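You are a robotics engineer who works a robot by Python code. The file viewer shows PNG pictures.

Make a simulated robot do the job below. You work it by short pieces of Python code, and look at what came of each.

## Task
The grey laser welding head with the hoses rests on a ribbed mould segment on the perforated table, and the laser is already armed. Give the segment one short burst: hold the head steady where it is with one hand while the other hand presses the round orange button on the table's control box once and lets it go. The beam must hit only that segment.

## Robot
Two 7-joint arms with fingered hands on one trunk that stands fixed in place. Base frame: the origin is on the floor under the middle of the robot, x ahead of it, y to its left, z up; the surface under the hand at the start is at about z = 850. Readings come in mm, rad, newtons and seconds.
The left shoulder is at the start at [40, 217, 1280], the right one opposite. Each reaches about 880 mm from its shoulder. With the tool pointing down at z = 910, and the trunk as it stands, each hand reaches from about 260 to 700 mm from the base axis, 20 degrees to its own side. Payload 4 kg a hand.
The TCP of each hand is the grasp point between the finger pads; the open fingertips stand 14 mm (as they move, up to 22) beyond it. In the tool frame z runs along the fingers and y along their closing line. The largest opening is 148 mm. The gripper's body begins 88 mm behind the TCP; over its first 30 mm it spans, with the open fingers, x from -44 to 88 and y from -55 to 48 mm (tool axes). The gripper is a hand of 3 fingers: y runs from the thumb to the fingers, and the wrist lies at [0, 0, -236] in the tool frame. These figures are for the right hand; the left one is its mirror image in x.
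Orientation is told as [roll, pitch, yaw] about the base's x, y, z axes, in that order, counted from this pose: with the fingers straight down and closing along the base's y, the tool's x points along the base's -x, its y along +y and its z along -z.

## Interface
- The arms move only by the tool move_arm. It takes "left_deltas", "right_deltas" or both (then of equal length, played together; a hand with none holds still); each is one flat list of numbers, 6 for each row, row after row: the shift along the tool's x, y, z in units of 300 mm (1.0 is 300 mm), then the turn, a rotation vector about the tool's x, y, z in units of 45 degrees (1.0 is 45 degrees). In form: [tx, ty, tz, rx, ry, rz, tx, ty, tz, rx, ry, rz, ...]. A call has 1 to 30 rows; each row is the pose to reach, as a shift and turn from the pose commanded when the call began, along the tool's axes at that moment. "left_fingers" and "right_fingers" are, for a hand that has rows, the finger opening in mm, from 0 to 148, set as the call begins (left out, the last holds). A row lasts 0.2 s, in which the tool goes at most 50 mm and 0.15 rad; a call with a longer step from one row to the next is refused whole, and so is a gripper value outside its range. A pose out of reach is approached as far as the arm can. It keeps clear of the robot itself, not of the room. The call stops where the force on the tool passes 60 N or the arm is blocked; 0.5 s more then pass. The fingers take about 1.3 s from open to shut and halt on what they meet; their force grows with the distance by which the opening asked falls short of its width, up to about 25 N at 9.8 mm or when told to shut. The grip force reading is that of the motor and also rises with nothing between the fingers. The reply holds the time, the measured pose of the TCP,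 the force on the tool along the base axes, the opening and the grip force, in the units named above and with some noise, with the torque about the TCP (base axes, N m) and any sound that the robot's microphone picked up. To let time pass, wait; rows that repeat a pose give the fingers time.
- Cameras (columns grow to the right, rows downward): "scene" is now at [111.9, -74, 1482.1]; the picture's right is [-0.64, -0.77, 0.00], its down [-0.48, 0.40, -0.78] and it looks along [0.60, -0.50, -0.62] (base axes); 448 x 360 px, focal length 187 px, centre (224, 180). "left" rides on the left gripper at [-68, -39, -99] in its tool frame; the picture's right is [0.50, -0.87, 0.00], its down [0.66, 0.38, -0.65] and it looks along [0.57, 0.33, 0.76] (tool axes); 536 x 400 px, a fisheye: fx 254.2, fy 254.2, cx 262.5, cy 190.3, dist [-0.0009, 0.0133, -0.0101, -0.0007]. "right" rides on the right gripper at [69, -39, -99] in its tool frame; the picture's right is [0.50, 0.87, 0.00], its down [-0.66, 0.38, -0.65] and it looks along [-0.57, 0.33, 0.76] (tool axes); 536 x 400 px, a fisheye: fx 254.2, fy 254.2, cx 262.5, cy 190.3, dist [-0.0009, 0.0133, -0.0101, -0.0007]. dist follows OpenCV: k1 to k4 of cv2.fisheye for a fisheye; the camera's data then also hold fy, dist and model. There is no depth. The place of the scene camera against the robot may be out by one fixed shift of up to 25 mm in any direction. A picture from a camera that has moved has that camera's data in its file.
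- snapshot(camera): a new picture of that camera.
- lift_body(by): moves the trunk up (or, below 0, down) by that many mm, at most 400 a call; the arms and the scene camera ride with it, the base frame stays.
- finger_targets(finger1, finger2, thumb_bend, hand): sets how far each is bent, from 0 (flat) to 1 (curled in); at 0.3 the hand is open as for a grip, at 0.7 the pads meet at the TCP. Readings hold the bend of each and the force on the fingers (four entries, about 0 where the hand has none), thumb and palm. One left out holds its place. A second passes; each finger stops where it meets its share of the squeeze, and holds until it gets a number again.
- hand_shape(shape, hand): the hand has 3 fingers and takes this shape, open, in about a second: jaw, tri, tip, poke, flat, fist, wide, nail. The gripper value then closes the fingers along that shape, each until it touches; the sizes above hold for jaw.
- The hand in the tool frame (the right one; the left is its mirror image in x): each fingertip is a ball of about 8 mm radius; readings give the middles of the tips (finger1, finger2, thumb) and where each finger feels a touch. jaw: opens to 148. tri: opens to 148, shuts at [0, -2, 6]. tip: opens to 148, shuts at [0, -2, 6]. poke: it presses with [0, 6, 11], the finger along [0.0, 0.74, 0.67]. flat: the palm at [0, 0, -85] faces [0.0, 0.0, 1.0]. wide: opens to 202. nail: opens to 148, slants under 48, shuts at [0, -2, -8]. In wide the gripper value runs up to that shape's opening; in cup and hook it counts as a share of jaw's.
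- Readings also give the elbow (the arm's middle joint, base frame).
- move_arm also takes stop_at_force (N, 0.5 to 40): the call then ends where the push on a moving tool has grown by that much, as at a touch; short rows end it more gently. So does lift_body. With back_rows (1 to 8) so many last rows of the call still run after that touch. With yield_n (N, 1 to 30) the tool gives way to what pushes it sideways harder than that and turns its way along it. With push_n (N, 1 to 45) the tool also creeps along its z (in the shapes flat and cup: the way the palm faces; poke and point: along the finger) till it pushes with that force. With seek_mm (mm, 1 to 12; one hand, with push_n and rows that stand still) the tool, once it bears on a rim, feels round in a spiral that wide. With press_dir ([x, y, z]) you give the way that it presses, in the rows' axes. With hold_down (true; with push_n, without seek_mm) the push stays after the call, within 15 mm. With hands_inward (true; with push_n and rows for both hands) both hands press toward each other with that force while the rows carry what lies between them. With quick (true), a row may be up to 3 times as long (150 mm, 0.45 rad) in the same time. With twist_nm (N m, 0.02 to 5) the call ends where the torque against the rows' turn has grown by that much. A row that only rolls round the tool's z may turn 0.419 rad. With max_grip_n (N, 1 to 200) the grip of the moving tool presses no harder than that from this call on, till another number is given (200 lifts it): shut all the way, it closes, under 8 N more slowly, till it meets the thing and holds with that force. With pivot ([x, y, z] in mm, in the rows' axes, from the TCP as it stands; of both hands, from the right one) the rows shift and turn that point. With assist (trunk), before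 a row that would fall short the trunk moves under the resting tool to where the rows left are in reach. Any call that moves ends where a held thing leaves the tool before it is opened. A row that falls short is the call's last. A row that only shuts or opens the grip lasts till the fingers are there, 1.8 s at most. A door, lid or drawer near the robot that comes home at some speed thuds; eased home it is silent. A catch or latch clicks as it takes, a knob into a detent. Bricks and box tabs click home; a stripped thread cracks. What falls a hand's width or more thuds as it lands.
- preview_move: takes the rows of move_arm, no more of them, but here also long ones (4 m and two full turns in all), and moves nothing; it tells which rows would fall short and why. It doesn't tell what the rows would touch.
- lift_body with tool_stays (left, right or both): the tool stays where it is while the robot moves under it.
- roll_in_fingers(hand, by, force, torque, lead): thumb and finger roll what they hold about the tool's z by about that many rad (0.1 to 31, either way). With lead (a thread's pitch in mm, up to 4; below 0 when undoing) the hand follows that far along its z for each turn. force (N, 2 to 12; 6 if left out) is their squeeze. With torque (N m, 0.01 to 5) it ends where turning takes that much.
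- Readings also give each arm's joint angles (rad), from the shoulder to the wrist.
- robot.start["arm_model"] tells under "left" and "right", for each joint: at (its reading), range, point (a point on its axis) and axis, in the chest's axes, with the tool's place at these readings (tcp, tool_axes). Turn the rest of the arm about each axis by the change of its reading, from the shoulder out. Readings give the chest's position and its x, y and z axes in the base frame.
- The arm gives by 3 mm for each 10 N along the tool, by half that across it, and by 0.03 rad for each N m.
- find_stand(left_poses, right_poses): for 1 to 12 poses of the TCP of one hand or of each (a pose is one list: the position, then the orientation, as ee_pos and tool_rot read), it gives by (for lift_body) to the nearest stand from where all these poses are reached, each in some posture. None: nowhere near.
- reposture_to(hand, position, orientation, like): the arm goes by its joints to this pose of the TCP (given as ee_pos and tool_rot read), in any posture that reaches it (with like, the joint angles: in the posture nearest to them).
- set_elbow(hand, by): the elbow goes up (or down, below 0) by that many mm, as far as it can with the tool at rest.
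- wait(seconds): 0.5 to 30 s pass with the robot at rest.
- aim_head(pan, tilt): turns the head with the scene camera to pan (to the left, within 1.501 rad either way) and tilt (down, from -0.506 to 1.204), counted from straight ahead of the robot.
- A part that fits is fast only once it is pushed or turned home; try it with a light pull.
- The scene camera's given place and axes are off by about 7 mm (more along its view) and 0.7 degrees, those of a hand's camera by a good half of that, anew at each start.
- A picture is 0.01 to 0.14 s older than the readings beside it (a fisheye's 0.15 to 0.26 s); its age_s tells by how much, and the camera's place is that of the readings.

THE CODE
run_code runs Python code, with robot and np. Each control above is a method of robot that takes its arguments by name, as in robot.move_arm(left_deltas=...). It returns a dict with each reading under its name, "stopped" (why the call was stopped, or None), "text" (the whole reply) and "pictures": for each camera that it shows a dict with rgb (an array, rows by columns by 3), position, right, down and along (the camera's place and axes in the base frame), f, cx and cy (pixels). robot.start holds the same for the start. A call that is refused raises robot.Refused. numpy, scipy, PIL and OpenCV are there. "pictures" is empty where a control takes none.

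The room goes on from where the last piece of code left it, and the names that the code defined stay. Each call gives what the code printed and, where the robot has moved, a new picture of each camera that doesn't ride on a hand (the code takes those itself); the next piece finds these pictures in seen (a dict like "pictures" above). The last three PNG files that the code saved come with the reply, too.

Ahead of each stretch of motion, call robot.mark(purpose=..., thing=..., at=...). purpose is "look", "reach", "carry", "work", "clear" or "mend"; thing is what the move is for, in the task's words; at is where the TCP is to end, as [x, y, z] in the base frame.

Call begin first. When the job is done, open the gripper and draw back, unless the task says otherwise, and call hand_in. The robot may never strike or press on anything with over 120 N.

Request:
begin()

```text
The code runs in /workdir/runs/start0.
clock: 0.0
left_ee_pos: [453.1, -14.2, 1256.0]
left_tool_rot: [0.002, 0.004, 0.0]
left_ft_force: [-0.4, 0.1, 0.5]
left_ft_torque: [0.0, -0.01, 0.01]
left_grip_width: 148.1
left_gripper_force: 0.1
left_shape: jaw
left_bend: [0.3, 0.3, 0.3]
left_finger forces: [0.0, 0.0, 0.1, 0.0, 0.1, 0.2]
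left_fingertips: [[-71.3, 40.4, 6.4], [70.8, 40.9, 6.0], [0.0, -81.8, 6.1]]
left_joint angles: [2.07, 0.176, -1.597, 1.51, -1.77, 2.039, -0.904]
left_elbow: [360.0, 251.6, 1454.7]
right_ee_pos: [350.4, -339.6, 1306.7]
right_tool_rot: [0.001, 0.0, -0.002]
right_ft_force: [0.1, 0.0, 0.5]
right_ft_torque: [0.03, 0.0, 0.03]
right_grip_width: 147.7
right_gripper_force: 0.1
right_shape: jaw
right_bend: [0.3, 0.3, 0.3]
right_finger forces: [0.0, 0.0, 0.0, 0.0, 0.0, 0.1]
right_fingertips: [[70.9, 40.2, 6.2], [-70.4, 41.6, 6.0], [-0.5, -82.3, 5.8]]
right_joint angles: [-0.246, 2.217, 0.689, 1.93, -1.532, 2.021, 1.595]
right_elbow: [118.6, -498.9, 1502.5]
trunk travel left (down, up): [-450.0, 56.0]
chest position: [4.8, -2.0, 1280.2]
chest axes: [[1.0, 0.0, -0.0038], [0.0, 1.0, 0.0016], [0.0038, -0.0016, 1.0]]
head pan, tilt: [-0.693, 0.668]
at 0 s; pictures: scene
```

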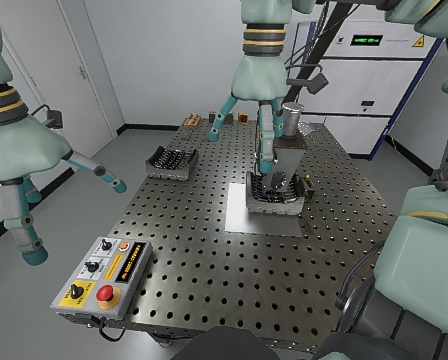

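```python
from PIL import Image
import cv2, json
print(robot.start.keys())
print(robot.start['arm_model'])
def save(p,name,s=2):
    im=Image.fromarray(np.asarray(p['rgb']).astype(np.uint8))
    im=im.resize((im.width*s,im.height*s),Image.LANCZOS); im.save(name)
P0={}
for c in ['scene','left','right']:
    r=robot.snapshot(camera=c)
    p=r['pictures'][c]; P0[c]=p
    print(c,{k:v for k,v in p.items() if k!='rgb'})
    save(p,c+'0.png',3 if c=='scene' else 2)
```

```text
dict_keys(['stopped', 'text', 'clock', 'left_ee_pos', 'left_tool_rot', 'left_ft_force', 'left_ft_torque', 'left_grip_width', 'left_gripper_force', 'left_shape', 'left_bend', 'left_finger forces', 'left_fingertips', 'left_joint angles', 'left_elbow', 'right_ee_pos', 'right_tool_rot', 'right_ft_force', 'right_ft_torque', 'right_grip_width', 'right_gripper_force', 'right_shape', 'right_bend', 'right_finger forces', 'right_fingertips', 'right_joint angles', 'right_elbow', 'trunk travel left (down, up)', 'chest position', 'chest axes', 'head pan, tilt', 'pictures', 'arm_model'])
{'left': {'at': [2.06944, 0.17593, -1.59663, 1.50936, -1.76941, 2.03942, -0.90478], 'range': [[-1.15192, 2.96706], [-0.40143, 2.56563], [-2.56563, 2.56563], [0.03491, 2.51327], [-2.86234, 2.86234], [-2.86234, 2.86234], [-3.00197, 3.00197]], 'point': [[35.1, 148.5, 0.7], [35.1, 218.6, 0.6], [129.7, 237.9, 52.5], [355.3, 253.2, 175.6], [400.3, 174.0, 197.8], [441.6, -9.5, 215.2], [441.9, -9.7, 160.2]], 'axis': [[0.0, -1.0, 0.0016], [-0.4815, 0.0014, 0.8764], [-0.8629, -0.1758, -0.4738], [0.4774, 0.0241, -0.8784], [-0.2185, 0.9715, -0.0921], [0.5317, 0.682, 0.5022], [-0.0066, 0.0022, 1.0]], 'slides': [False, False, False, False, False, False, False], 'tcp': [443.1, -10.1, -20.4], 'tool_axes': [[-1.0, -0.0001, -0.0066], [0.0, 1.0, -0.0022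], [0.0066, -0.0022, -1.0]]}, 'right': {'at': [-0.24696, 2.21639, 0.68958, 1.92981, -1.53292, 2.02161, 1.59523], 'range': [[-1.15192, 2.96706], [-0.40143, 2.56563], [-2.56563, 2.56563], [0.03491, 2.51327], [-2.86234, 2.86234], [-2.86234, 2.86234], [-3.00197, 3.00197]], 'point': [[35.1, -144.4, 1.2], [35.1, -214.5, 1.3], [51.0, -301.9, 65.4], [114.2, -494.4, 224.3], [195.5, -456.0, 251.2], [339.9, -335.3, 266.7], [340.4, -335.4, 211.7]], 'axis': [[0.0, -1.0, 0.0016], [-0.9706, 0.0004, 0.2407], [0.1448, -0.7978, 0.5852], [-0.4691, 0.4654, 0.7506], [0.7648, 0.6391, 0.0817], [-0.0151, 0.8648, -0.5019], [0.0083, -0.0018, -1.0]], 'slides': [False, False, False, False, False, False, False], 'tcp': [341.9, -335.7, 31.0], 'tool_axes': [[-1.0, 0.0022, -0.0083], [0.0022, 1.0, -0.0018], [0.0083, -0.0018, -1.0]]}}
scene {'position': array([ 111.9,  -74. , 1482.1]), 'right': array([-0.6385, -0.7696,  0.0012]), 'down': array([-0.4797,  0.3968, -0.7826]), 'along': array([ 0.6018, -0.5003, -0.6225]), 'f': 187.4, 'cx': 224.0, 'cy': 180.0, 'age_s': 0.106}
left {'position': array([ 521.9,  -54.3, 1354.7]), 'right': array([-0.4998, -0.8661, -0.0011]), 'down': array([-0.6544,  0.3767,  0.6557]), 'along': array([-0.5674,  0.3284, -0.755 ]), 'f': 254.2, 'cx': 262.5, 'cy': 190.3, 'fy': 254.2, 'dist': array([-0.0009,  0.0133, -0.0101, -0.0007]), 'model': 'fisheye', 'age_s': 0.22}
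right {'position': array([ 283.2, -379.9, 1407.5]), 'right': array([-4.989e-01,  8.666e-01, -3.000e-04]), 'down': array([0.6543, 0.377 , 0.6556]), 'along': array([ 0.5683,  0.3268, -0.7551]), 'f': 254.2, 'cx': 262.5, 'cy': 190.3, 'fy': 254.2, 'dist': array([-0.0009,  0.0133, -0.0101, -0.0007]), 'model': 'fisheye', 'age_s': 0.18}
at 0 s; pictures: scene0.png, left0.png, right0.png
```

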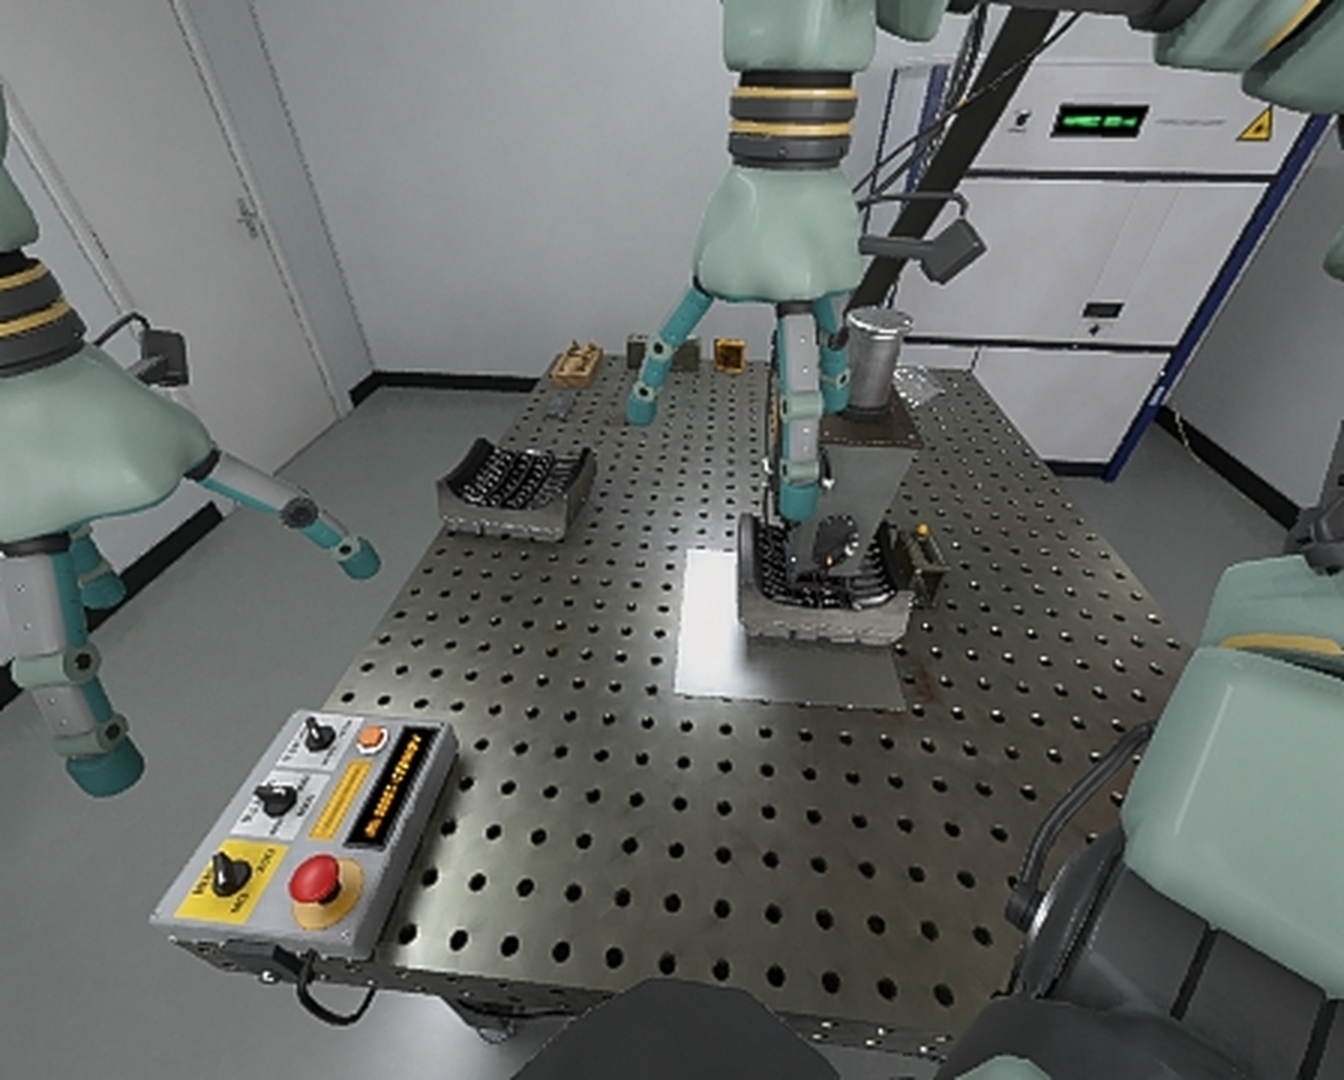

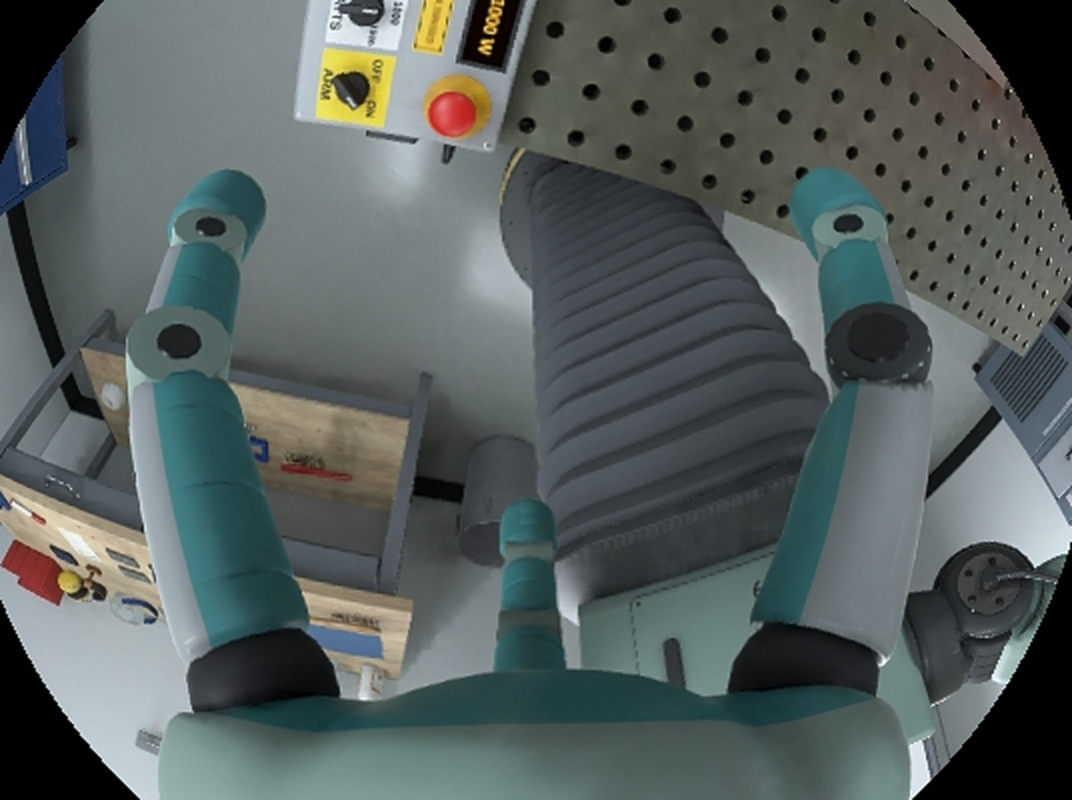

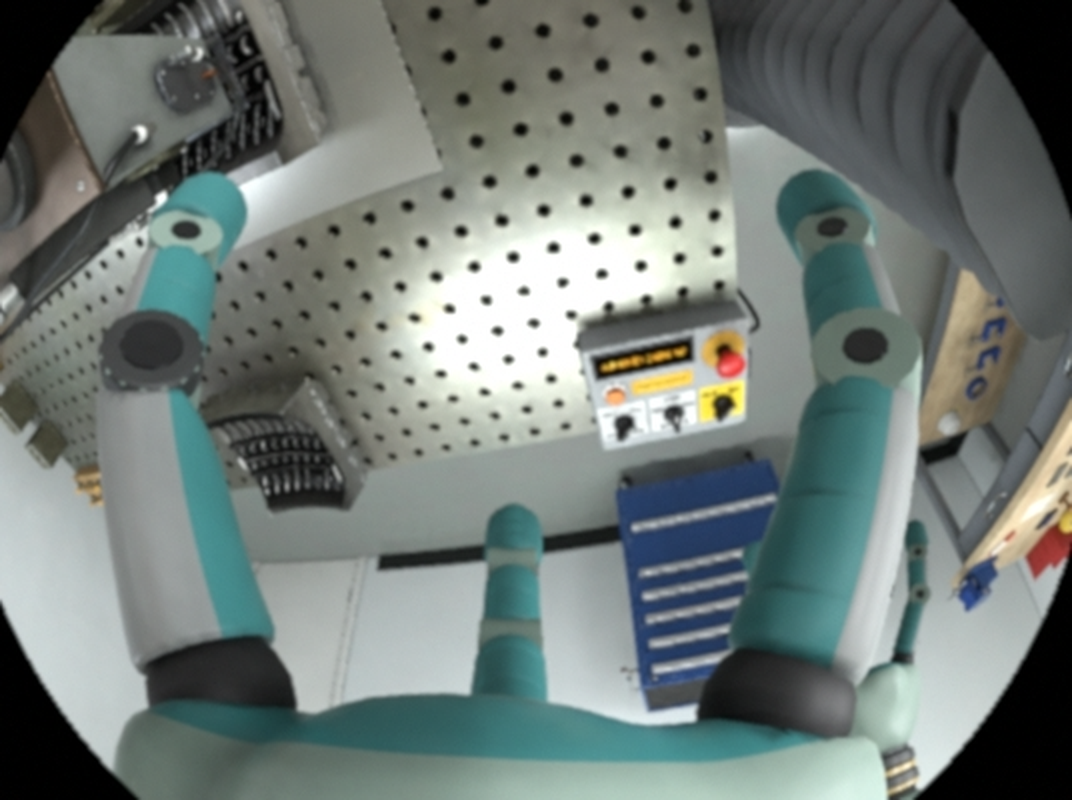

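```python
def crop(p,box,name,s=6,grid=10):
    im=Image.fromarray(np.asarray(p['rgb']).astype(np.uint8)).crop(box)
    im=im.resize((im.width*s,im.height*s),Image.BICUBIC)
    from PIL import ImageDraw
    d=ImageDraw.Draw(im)
    for x in range((box[0]//grid+1)*grid,box[2],grid):
        X=(x-box[0]+0.5)*s
        d.line([(X,0),(X,6)],fill=(255,255,0)); d.text((X-8,8),str(x),fill=(255,255,0))
    for y in range((box[1]//grid+1)*grid,box[3],grid):
        Y=(y-box[1]+0.5)*s
        d.line([(0,Y),(6,Y)],fill=(255,255,0)); d.text((8,Y-5),str(y),fill=(255,255,0))
    im.save(name)
def ray(p,u,v):
    x=(u-p['cx'])/p['f']; y=(v-p['cy'])/p.get('fy',p['f'])
    if p.get('model')=='fisheye':
        td=np.hypot(x,y); k=p['dist']; t=td
        for _ in range(30):
            t=td/(1+k[0]*t**2+k[1]*t**4+k[2]*t**6+k[3]*t**8)
        d=np.array([np.sin(t)*x/max(td,1e-9),np.sin(t)*y/max(td,1e-9),np.cos(t)])
    else:
        d=np.array([x,y,1.]); d/=np.linalg.norm(d)
    w=d[0]*np.array(p['right'])+d[1]*np.array(p['down'])+d[2]*np.array(p['along'])
    return np.array(p['position'],float),w/np.linalg.norm(w)
def proj(p,X):
    d=np.array(X,float)-p['position']
    c=np.array([d@p['right'],d@p['down'],d@p['along']])
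    if p.get('model')=='fisheye':
        r=np.hypot(c[0],c[1]); t=np.arctan2(r,c[2]); k=p['dist']
        td=t*(1+k[0]*t**2+k[1]*t**4+k[2]*t**6+k[3]*t**8)
        return np.array([p['cx']+p['f']*td*c[0]/r,p['cy']+p['fy']*td*c[1]/r])
    return np.array([p['cx']+p['f']*c[0]/c[2],p['cy']+p['f']*c[1]/c[2]])
def onz(p,u,v,z):
    o,d=ray(p,u,v); return o+d*(z-o[2])/d[2]
def tri(*obs):
    A=np.zeros((3,3));b=np.zeros(3);R=[]
    for p,u,v in obs:
        o,d=ray(p,u,v); M=np.eye(3)-np.outer(d,d); A+=M; b+=M@o; R.append((o,M))
    X=np.linalg.solve(A,b)
    return X.round(1),[round(float(np.linalg.norm(M@(X-o))),1) for o,M in R]
crop(P0['scene'],(220,60,350,240),'a.png',7)
crop(P0['right'],(0,0,200,180),'b.png',6)
crop(P0['scene'],(40,225,170,345),'c.png',8)
```

```text
at 0 s; pictures: a.png, b.png, c.png
```

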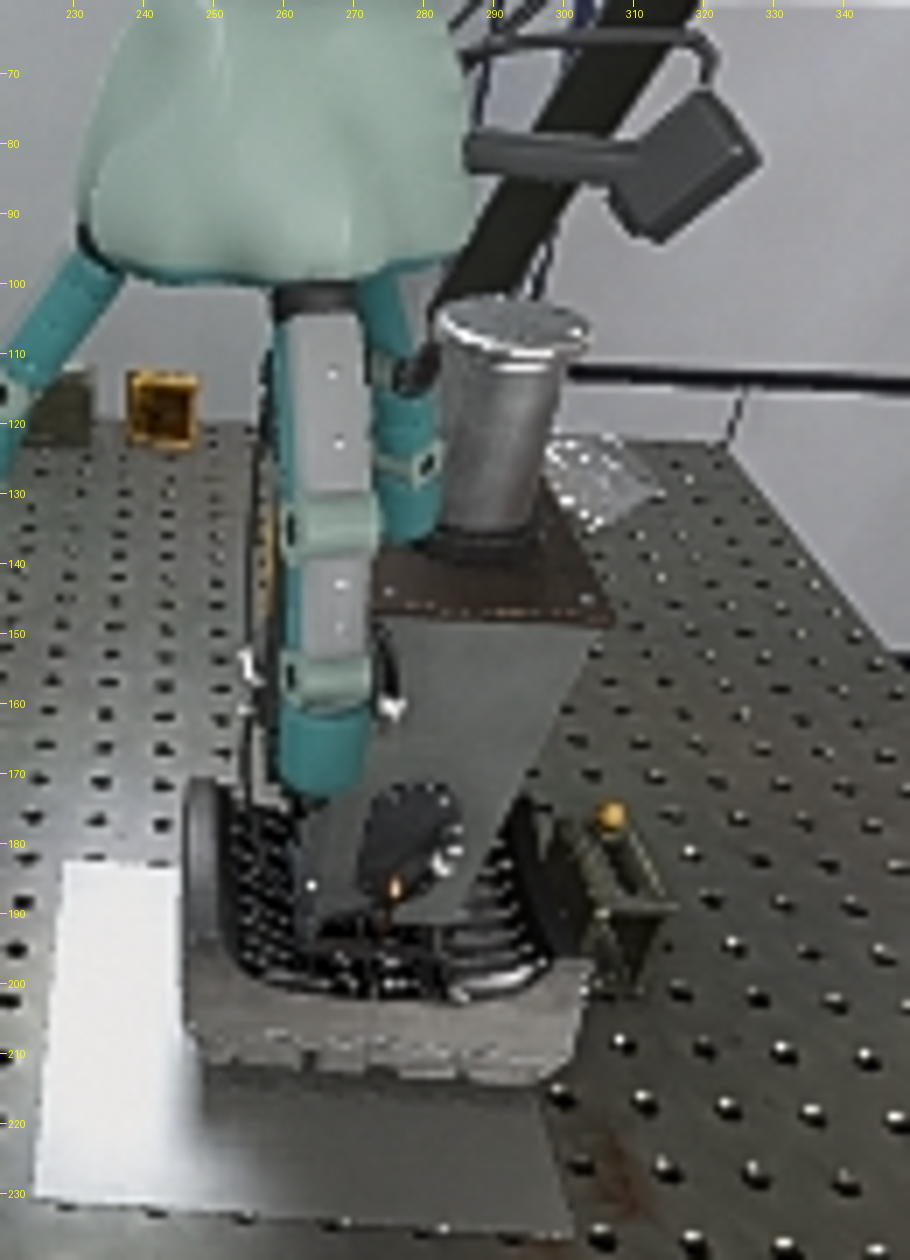

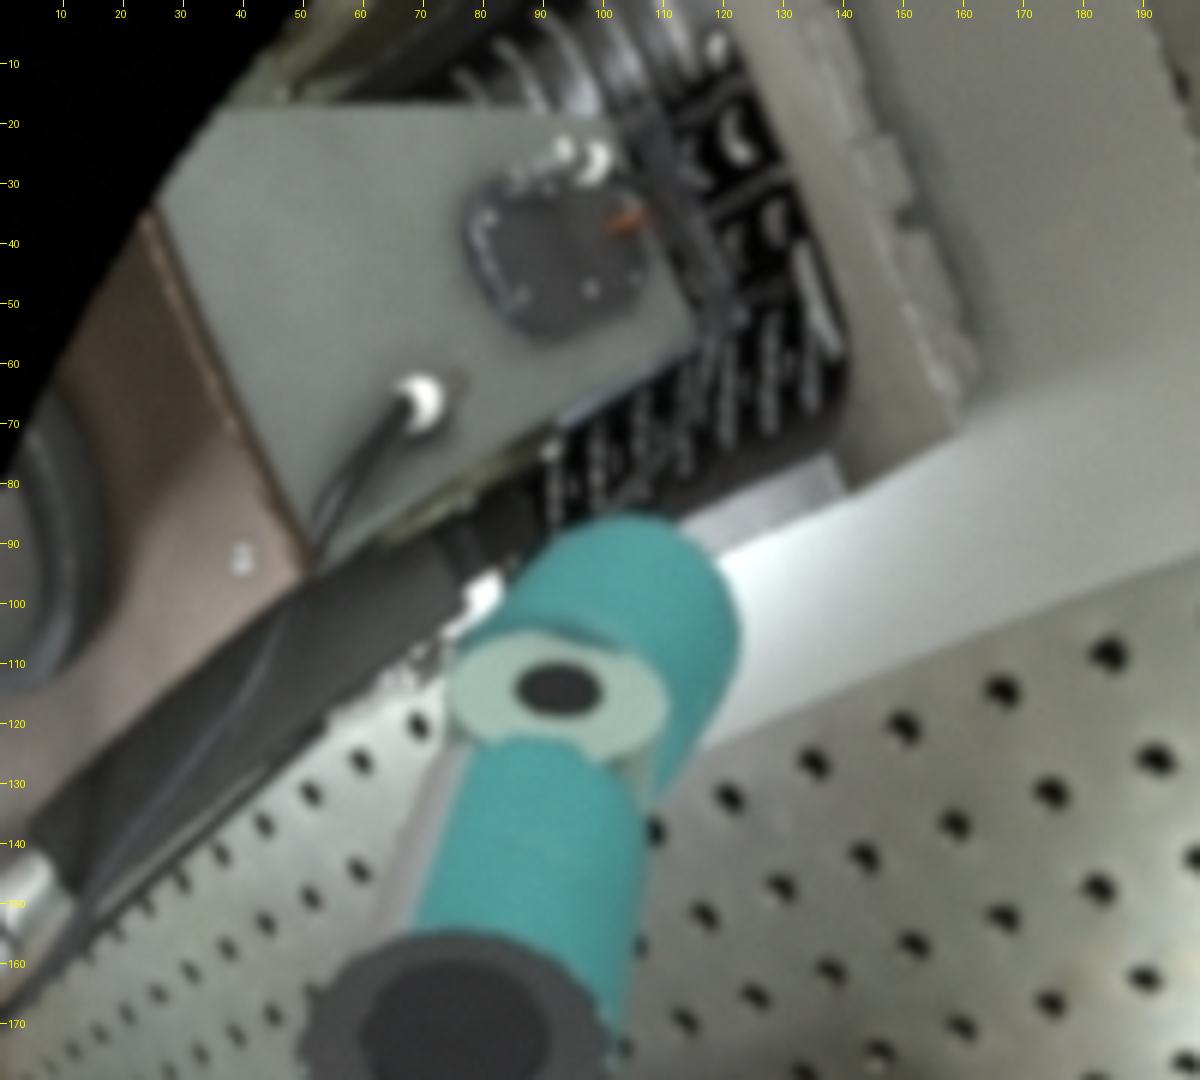

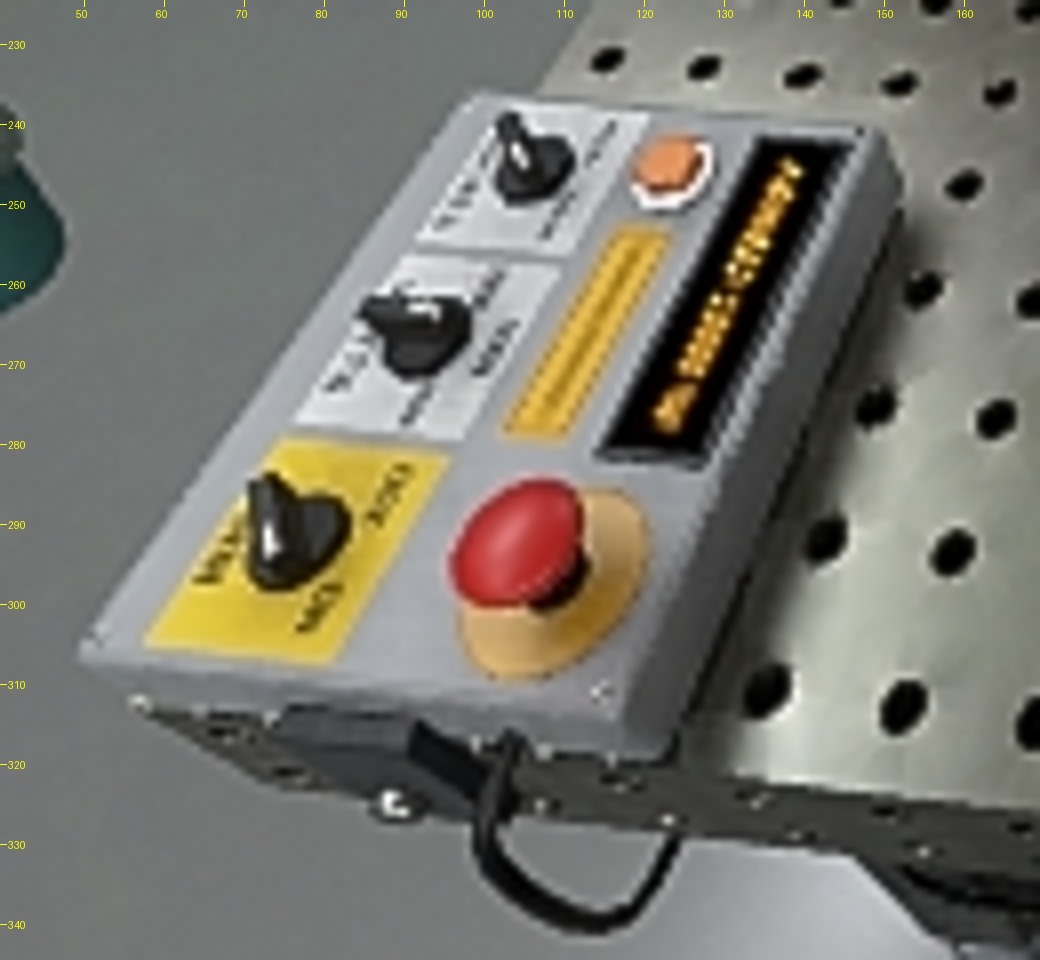

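```python
crop(P0['right'],(275,135,395,235),'a.png',9)
crop(P0['left'],(135,0,295,100),'b.png',7)
S,R,L=P0['scene'],P0['right'],P0['left']
print('btn',tri((S,123,245),(R,307.5,198)))
print('estop',tri((S,104,292),(R,365.5,182),(L,226,57)))
print('top plate front-right',tri((S,306.5,148.5),(R,25,35)))
print('orange on port',tri((S,276,186.5),(R,104,36.5)))
print('fitting',tri((S,275.5,160.5),(R,70,66.5)))
print('sheet corner',tri((S,224.5,230.5),(R,221,85)), )
print('sheet corner',tri((S,301,236),(R,221,85)), )
```

```text
btn (array([626.4, -39. , 896.5]), [3.2, 3.2])
estop (array([483. ,  40.7, 928.3]), [3.7, 4.2, 2.5])
top plate front-right (array([ 376.9, -634.1, 1175.1]), [15.4, 15.4])
orange on port (array([ 433. , -620.4,  974.4]), [2.3, 2.3])
fitting (array([ 440.6, -588.5, 1112.3]), [2.8, 2.8])
sheet corner (array([ 477.3, -377. ,  841.7]), [3.5, 3.5])
sheet corner (array([ 273.7, -366.2, 1167.6]), [88.9, 88.9])
at 0 s; pictures: a.png, b.png
```

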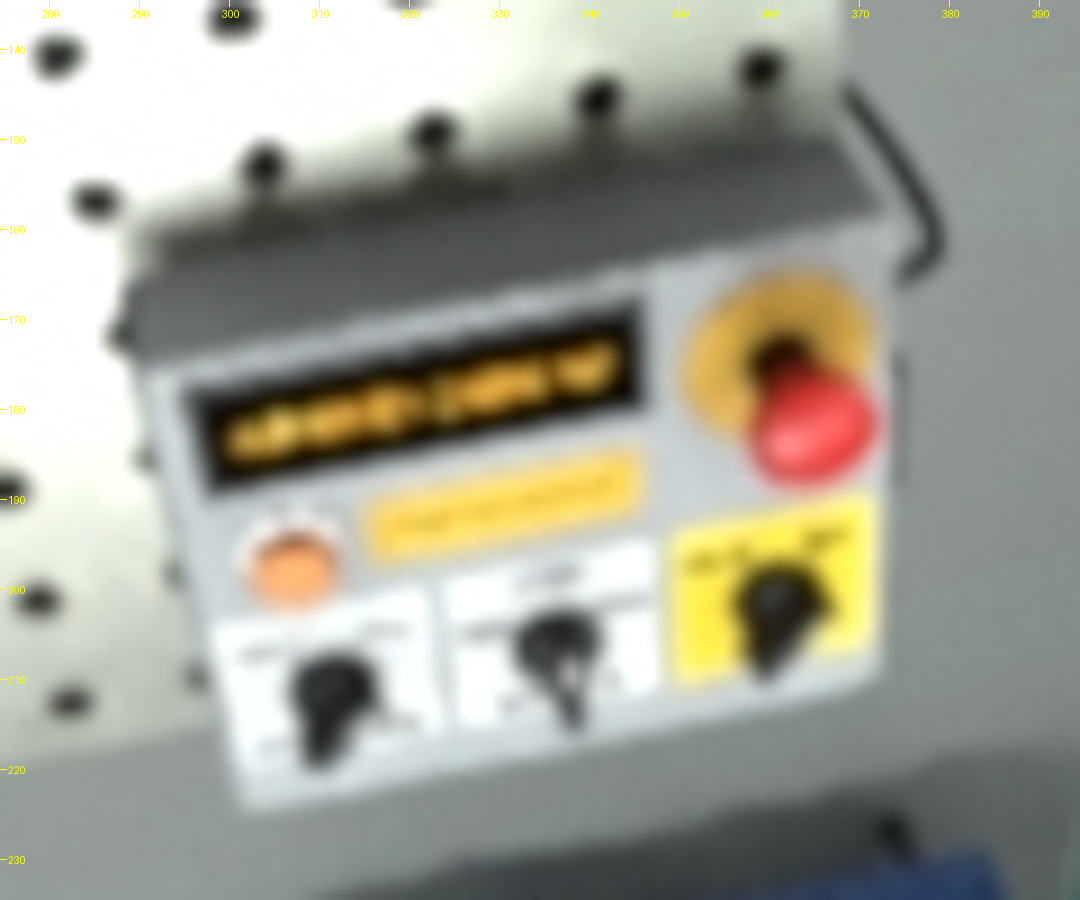

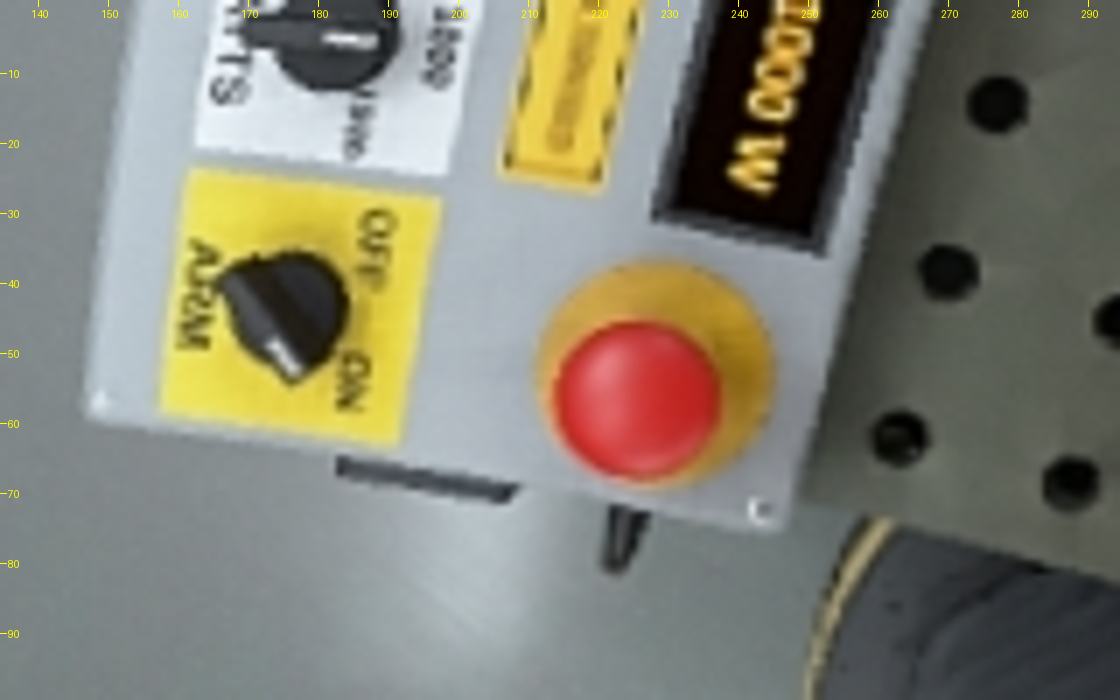

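```python
def topview(p,z,x0=100,x1=900,y0=-900,y1=250,s=1.0):
    xs=np.arange(x1,x0,-1/s); ys=np.arange(y1,y0,-1/s)
    X,Y=np.meshgrid(xs,ys,indexing='ij')
    D=np.stack([X,Y,np.full_like(X,z)],-1)-p['position']
    c=np.stack([D@p['right'],D@p['down'],D@p['along']],-1)
    if p.get('model')=='fisheye':
        r=np.hypot(c[...,0],c[...,1])+1e-9; t=np.arctan2(r,c[...,2]); k=p['dist']
        td=t*(1+k[0]*t**2+k[1]*t**4+k[2]*t**6+k[3]*t**8)
        u=p['cx']+p['f']*td*c[...,0]/r; v=p['cy']+p['fy']*td*c[...,1]/r
        u[t>1.4]=-10
    else:
        u=p['cx']+p['f']*c[...,0]/c[...,2]; v=p['cy']+p['f']*c[...,1]/c[...,2]; u[c[...,2]<=0]=-10
    im=cv2.remap(np.asarray(p['rgb']).astype(np.uint8),u.astype(np.float32),v.astype(np.float32),cv2.INTER_CUBIC)
    im=np.ascontiguousarray(im)
    for x in range(int(x0//50+1)*50,int(x1),50):
        cv2.putText(im,str(x),(2,int((x1-x)*s)+4),0,0.4,(255,255,0),1); cv2.line(im,(35,int((x1-x)*s)),(45,int((x1-x)*s)),(255,255,0))
    for y in range(int(y0//50+1)*50,int(y1),50):
        cv2.putText(im,str(y),(int((y1-y)*s)-14,12),0,0.35,(255,255,0),1); cv2.line(im,(int((y1-y)*s),15),(int((y1-y)*s),25),(255,255,0))
    return im
for c,n in zip([S,R,L],'abc'):
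    Image.fromarray(topview(c,850)).save(n+'.png')
```

```text
at 0 s; pictures: a.png, b.png, c.png
```

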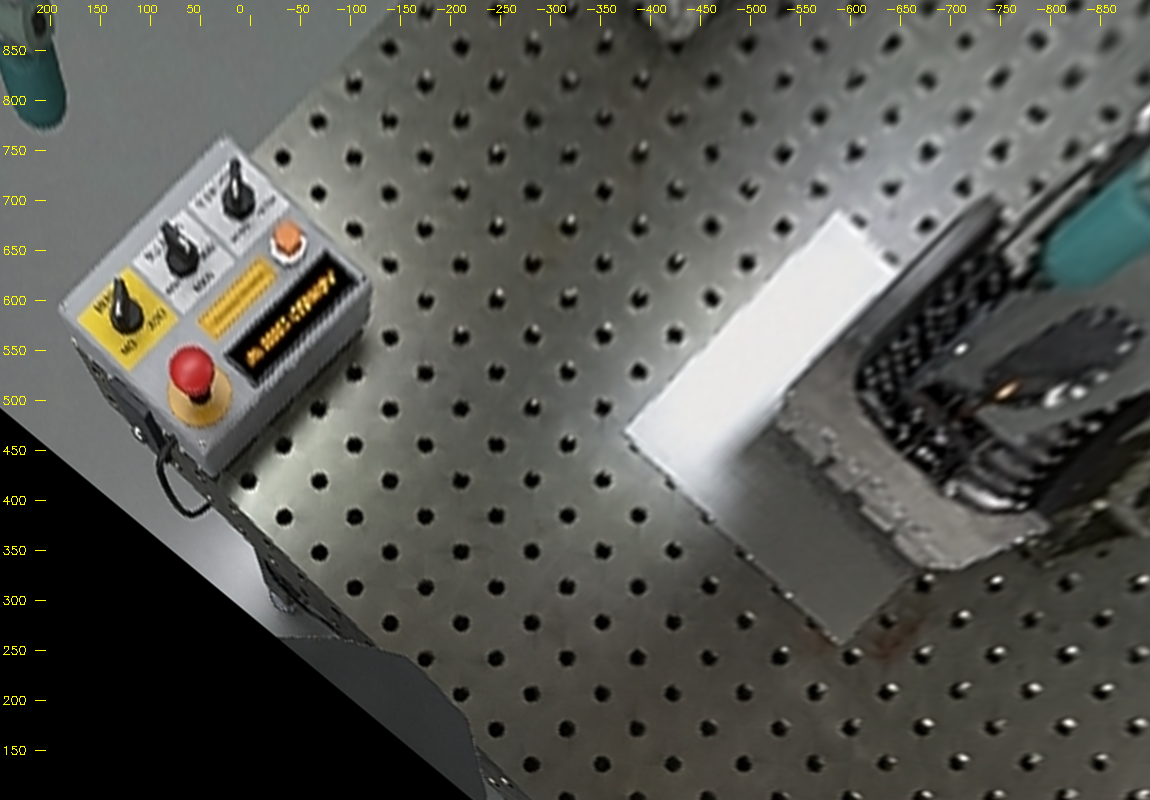

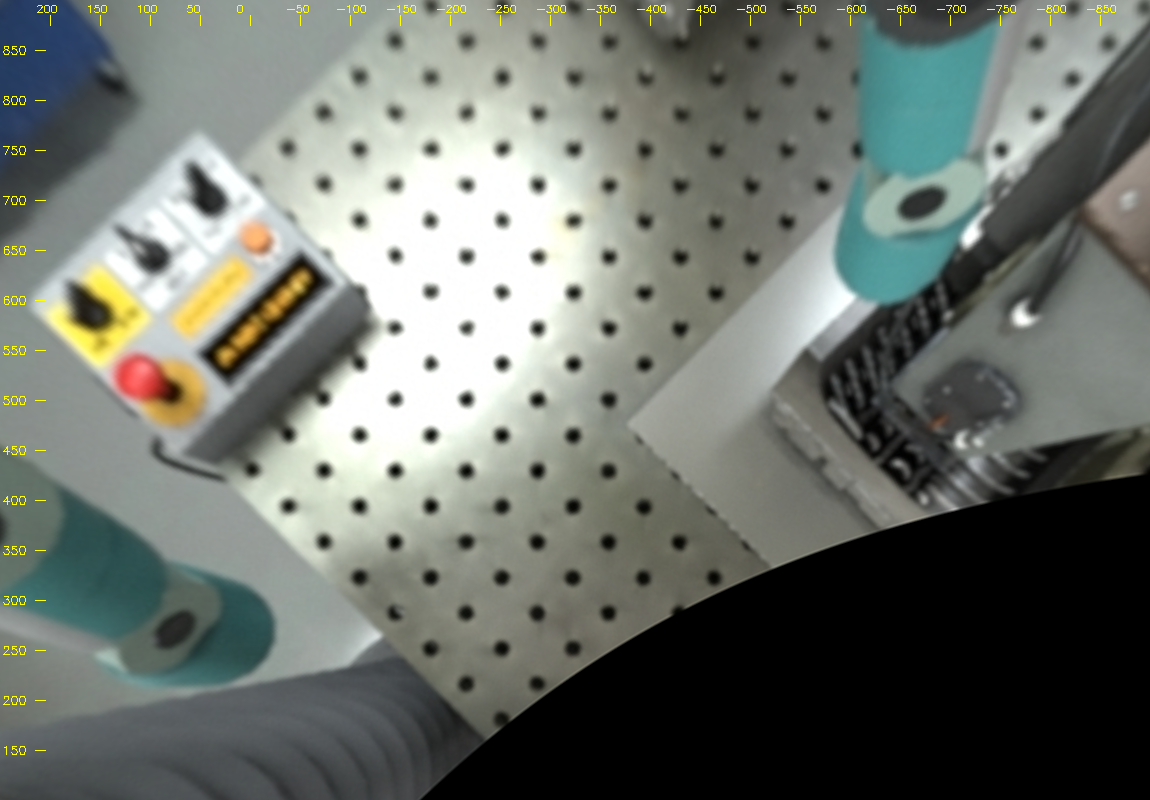

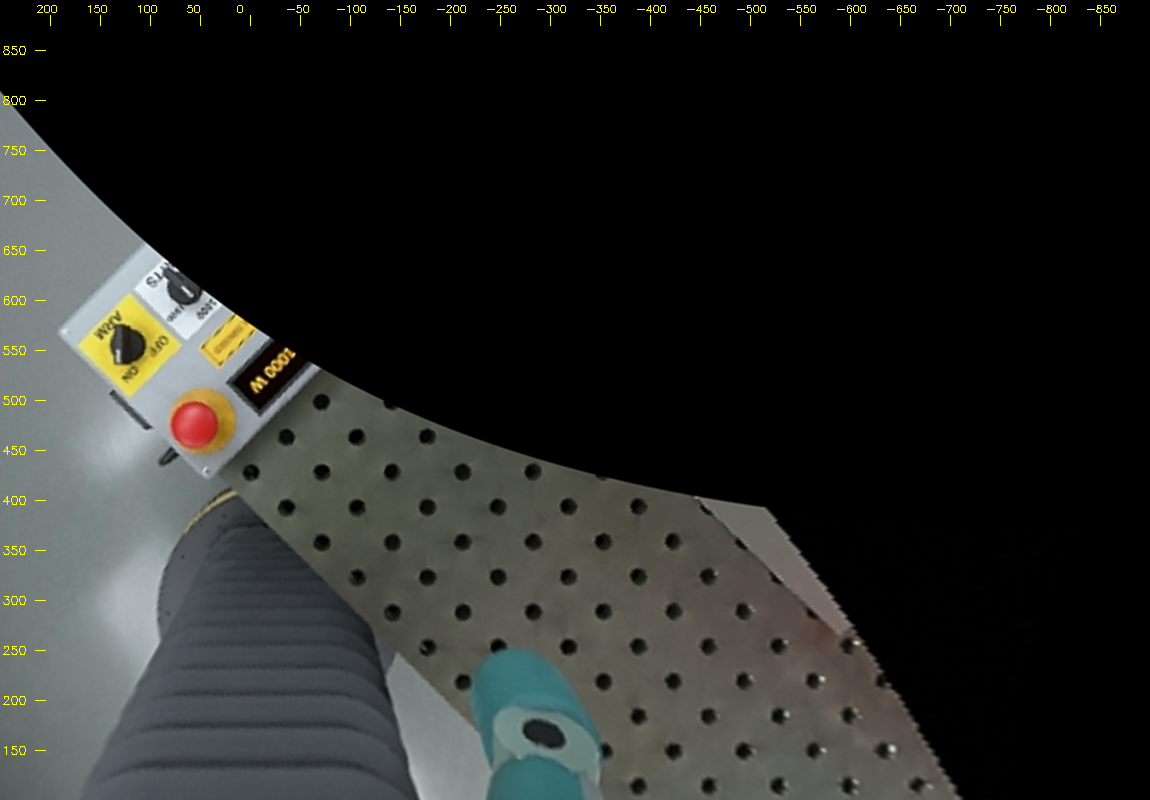

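```python
from scipy.optimize import least_squares
from scipy.spatial.transform import Rotation as Rot
from scipy import ndimage as ndi
def holes(p,g0,z=850,region=None):
    # returns list (i,j,u,v)
    im=np.asarray(p['rgb']).astype(float).mean(-1)
    tv=topview(p,z,0,1000,-900,250,1.0).astype(float).mean(-1)
    dog=ndi.gaussian_filter(tv,4)/(ndi.median_filter(tv[::3,::3],11).repeat(3,0).repeat(3,1)[:tv.shape[0],:tv.shape[1]]+1)
    out=[]
    for i in range(-3,16):
        for j in range(-16,6):
            X=np.array(g0)+50*(i*np.array([1,-1])+j*np.array([1,1]))/np.sqrt(2)
            r,c=int(round(1000-X[0])),int(round(250-X[1]))
            if not(30<r<tv.shape[0]-30 and 60<c<tv.shape[1]-30): continue
            w=tv[r-18:r+19,c-18:c+19]
            ring=np.r_[w[0],w[-1],w[:,0],w[:,-1]]
            bg=np.median(ring)
            if bg<40 or ring.std()/bg>0.13: continue
            if w.max()>bg*1.35+10: continue
            m=np.clip(bg*0.75-w,0,None)
            if (m>0).sum()<60 or (m>0).sum()>400 or w.min()>0.5*bg: continue
            yy,xx=np.mgrid[-18:19,-18:19]
            cy=(m*yy).sum()/m.sum(); cx=(m*xx).sum()/m.sum()
            if np.hypot(cx,cy)>8: continue
            Xm=np.array([1000-(r+cy),250-(c+cx),z])
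            out.append((i,j,*proj(p,Xm)))
    return out
H={'scene':holes(S,(419,2)),'right':holes(R,(429,-3)),'left':holes(L,(428,-1))}
print({k:len(v) for k,v in H.items()})
def corr(p,d):
    q=dict(p); M=np.array([p['right'],p['down'],p['along']],float)
    U,_,Vt=np.linalg.svd(M); M=U@Vt
    q['position']=np.array(p['position'])+d[:3]@M
    M2=Rot.from_rotvec(d[3:]).as_matrix()@M
    q['right'],q['down'],q['along']=M2
    return q
def gridpt(g,i,j):
    a=g[2]; e1=np.array([np.cos(a),np.sin(a),0]); e2=np.array([-np.sin(a),np.cos(a),0])
    return np.array([g[0],g[1],g[3]])+g[4]*(i*e1+j*e2)
cams=['scene','right','left']
def res(x):
    g=x[:5]; r=[(g[3]-850)/5,(g[4]-50)/0.05]
    for k,c in enumerate(cams):
        d=x[5+6*k:11+6*k]; q=corr(P0[c],d)
        sp,sa=(12,0.009) if c=='scene' else (3,0.006)
        r+=list(d[:3]/sp)+list(d[3:]/sa)
        for i,j,u,v in H[c]:
            r+=list((proj(q,gridpt(g,i,j))-[u,v])/0.3)
    return np.array(r)
x0=np.r_[428,-2,-np.pi/4,850,50,np.zeros(18)]
sol=least_squares(res,x0,loss='soft_l1',x_scale=np.r_[1,1,.002,1,.1,[1,1,1,.002,.002,.002]*3])
np.set_printoptions(suppress=True,precision=4,linewidth=150)
G=sol.x[:5]; CC={c:sol.x[5+6*k:11+6*k] for k,c in enumerate(cams)}
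print(G,CC,np.sqrt(np.mean(sol.fun**2))*0.3)
S,R,L=[corr(P0[c],CC[c]) for c in cams]
print('btn',tri((S,123,245),(R,307.2,198)))
print('estop',tri((S,104,292),(R,364.8,182),(L,225.3,56.7)))
print('top plate front-right',tri((S,306.5,148.5),(R,25,35)))
print('orange on port',tri((S,276,186.5),(R,104,36.5)))
print('fitting',tri((S,275.5,160.5),(R,70,66.5)))
print('sheet corner',tri((S,224.5,230.5),(R,221,85)), )
def Rtool(rpy):
    return Rot.from_euler('xyz',rpy).as_matrix()@np.diag([-1,1,-1])
for h in ['left','right']:
    Rm=Rtool(robot.start[h+'_tool_rot'])
    for t in robot.start[h+'_fingertips']:
        X=np.array(robot.start[h+'_ee_pos'])+Rm@np.array(t); print(h,X,proj(S,X),proj(P0['scene'],X))
```

```text
{'scene': 81, 'right': 109, 'left': 42}
[425.0196  -3.6935  -0.7847 849.136   50.0049] {'scene': array([ -4.898 , -11.8473,  11.7758,   0.0126,  -0.0057,   0.0047]), 'right': array([ 1.537 , -0.167 ,  2.9777, -0.0074, -0.003 ,  0.0022]), 'left': array([ 2.5168,  1.6334, -1.4554,  0.0008, -0.0005, -0.0038])} 0.21344875790072795
btn (array([615.2, -47.1, 908.1]), [0.1, 0.1])
estop (array([481.4,  35. , 932.9]), [1.0, 1.0, 0.7])
top plate front-right (array([ 373.2, -615.4, 1186.9]), [12.3, 12.3])
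orange on port (array([ 428.3, -609.1,  987.6]), [0.1, 0.1])
fitting (array([ 436.2, -577.2, 1121.6]), [0.1, 0.1])
sheet corner (array([ 470.6, -374.8,  856.3]), [0.8, 0.8])
left [ 524.3742   26.2127 1249.3957] [ 31.9011 197.105 ] [ 37.7919 193.1227]
left [ 382.2769   26.7119 1250.3651] [ 34.5051 255.9801] [ 41.0991 246.9155]
left [ 453.0749  -95.9876 1249.7365] [117.2537 188.5925] [119.5458 184.912 ]
right [ 279.5806 -299.2521 1300.5402] [265.1891 168.3887] [261.9087 164.0913]
right [ 420.8831 -298.1349 1300.7416] [213.6412 138.327 ] [212.5962 136.5787]
right [ 350.7354 -421.895  1300.8177] [276.867 133.579] [274.0565 131.8076]
at 0 s; pictures: none, as the robot has not moved
```

```python
for z in [1100,1130,1150,1170,1190]:
    print(z,'S front edge',onz(S,306.5,148.7,z).round(),onz(S,274,147,z).round(),'S backright',onz(S,297.5,128,z).round(),'R',onz(R,25,34,z).round(),onz(R,51.5,95,z).round())
crop(P0['scene'],(240,0,370,180),'a.png',7)
crop(P0['right'],(0,40,110,220),'b.png',6)
```

```text
1100 S front edge [ 430. -777. 1100.] [ 523. -684. 1100.] S backright [ 570. -927. 1100.] R [ 423. -704. 1100.] [ 506. -623. 1100.]
1130 S front edge [ 406. -722. 1130.] [ 492. -637. 1130.] S backright [ 536. -861. 1130.] R [ 409. -671. 1130.] [ 484. -598. 1130.]
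1150 S front edge [ 390. -686. 1150.] [ 471. -605. 1150.] S backright [ 513. -817. 1150.] R [ 400. -650. 1150.] [ 469. -582. 1150.]
1170 S front edge [ 375. -650. 1170.] [ 451. -574. 1170.] S backright [ 490. -773. 1170.] R [ 391. -629. 1170.] [ 455. -566. 1170.]
1190 S front edge [ 359. -614. 1190.] [ 430. -542. 1190.] S backright [ 467. -728. 1190.] R [ 382. -607. 1190.] [ 440. -550. 1190.]
at 0 s; pictures: a.png, b.png
```

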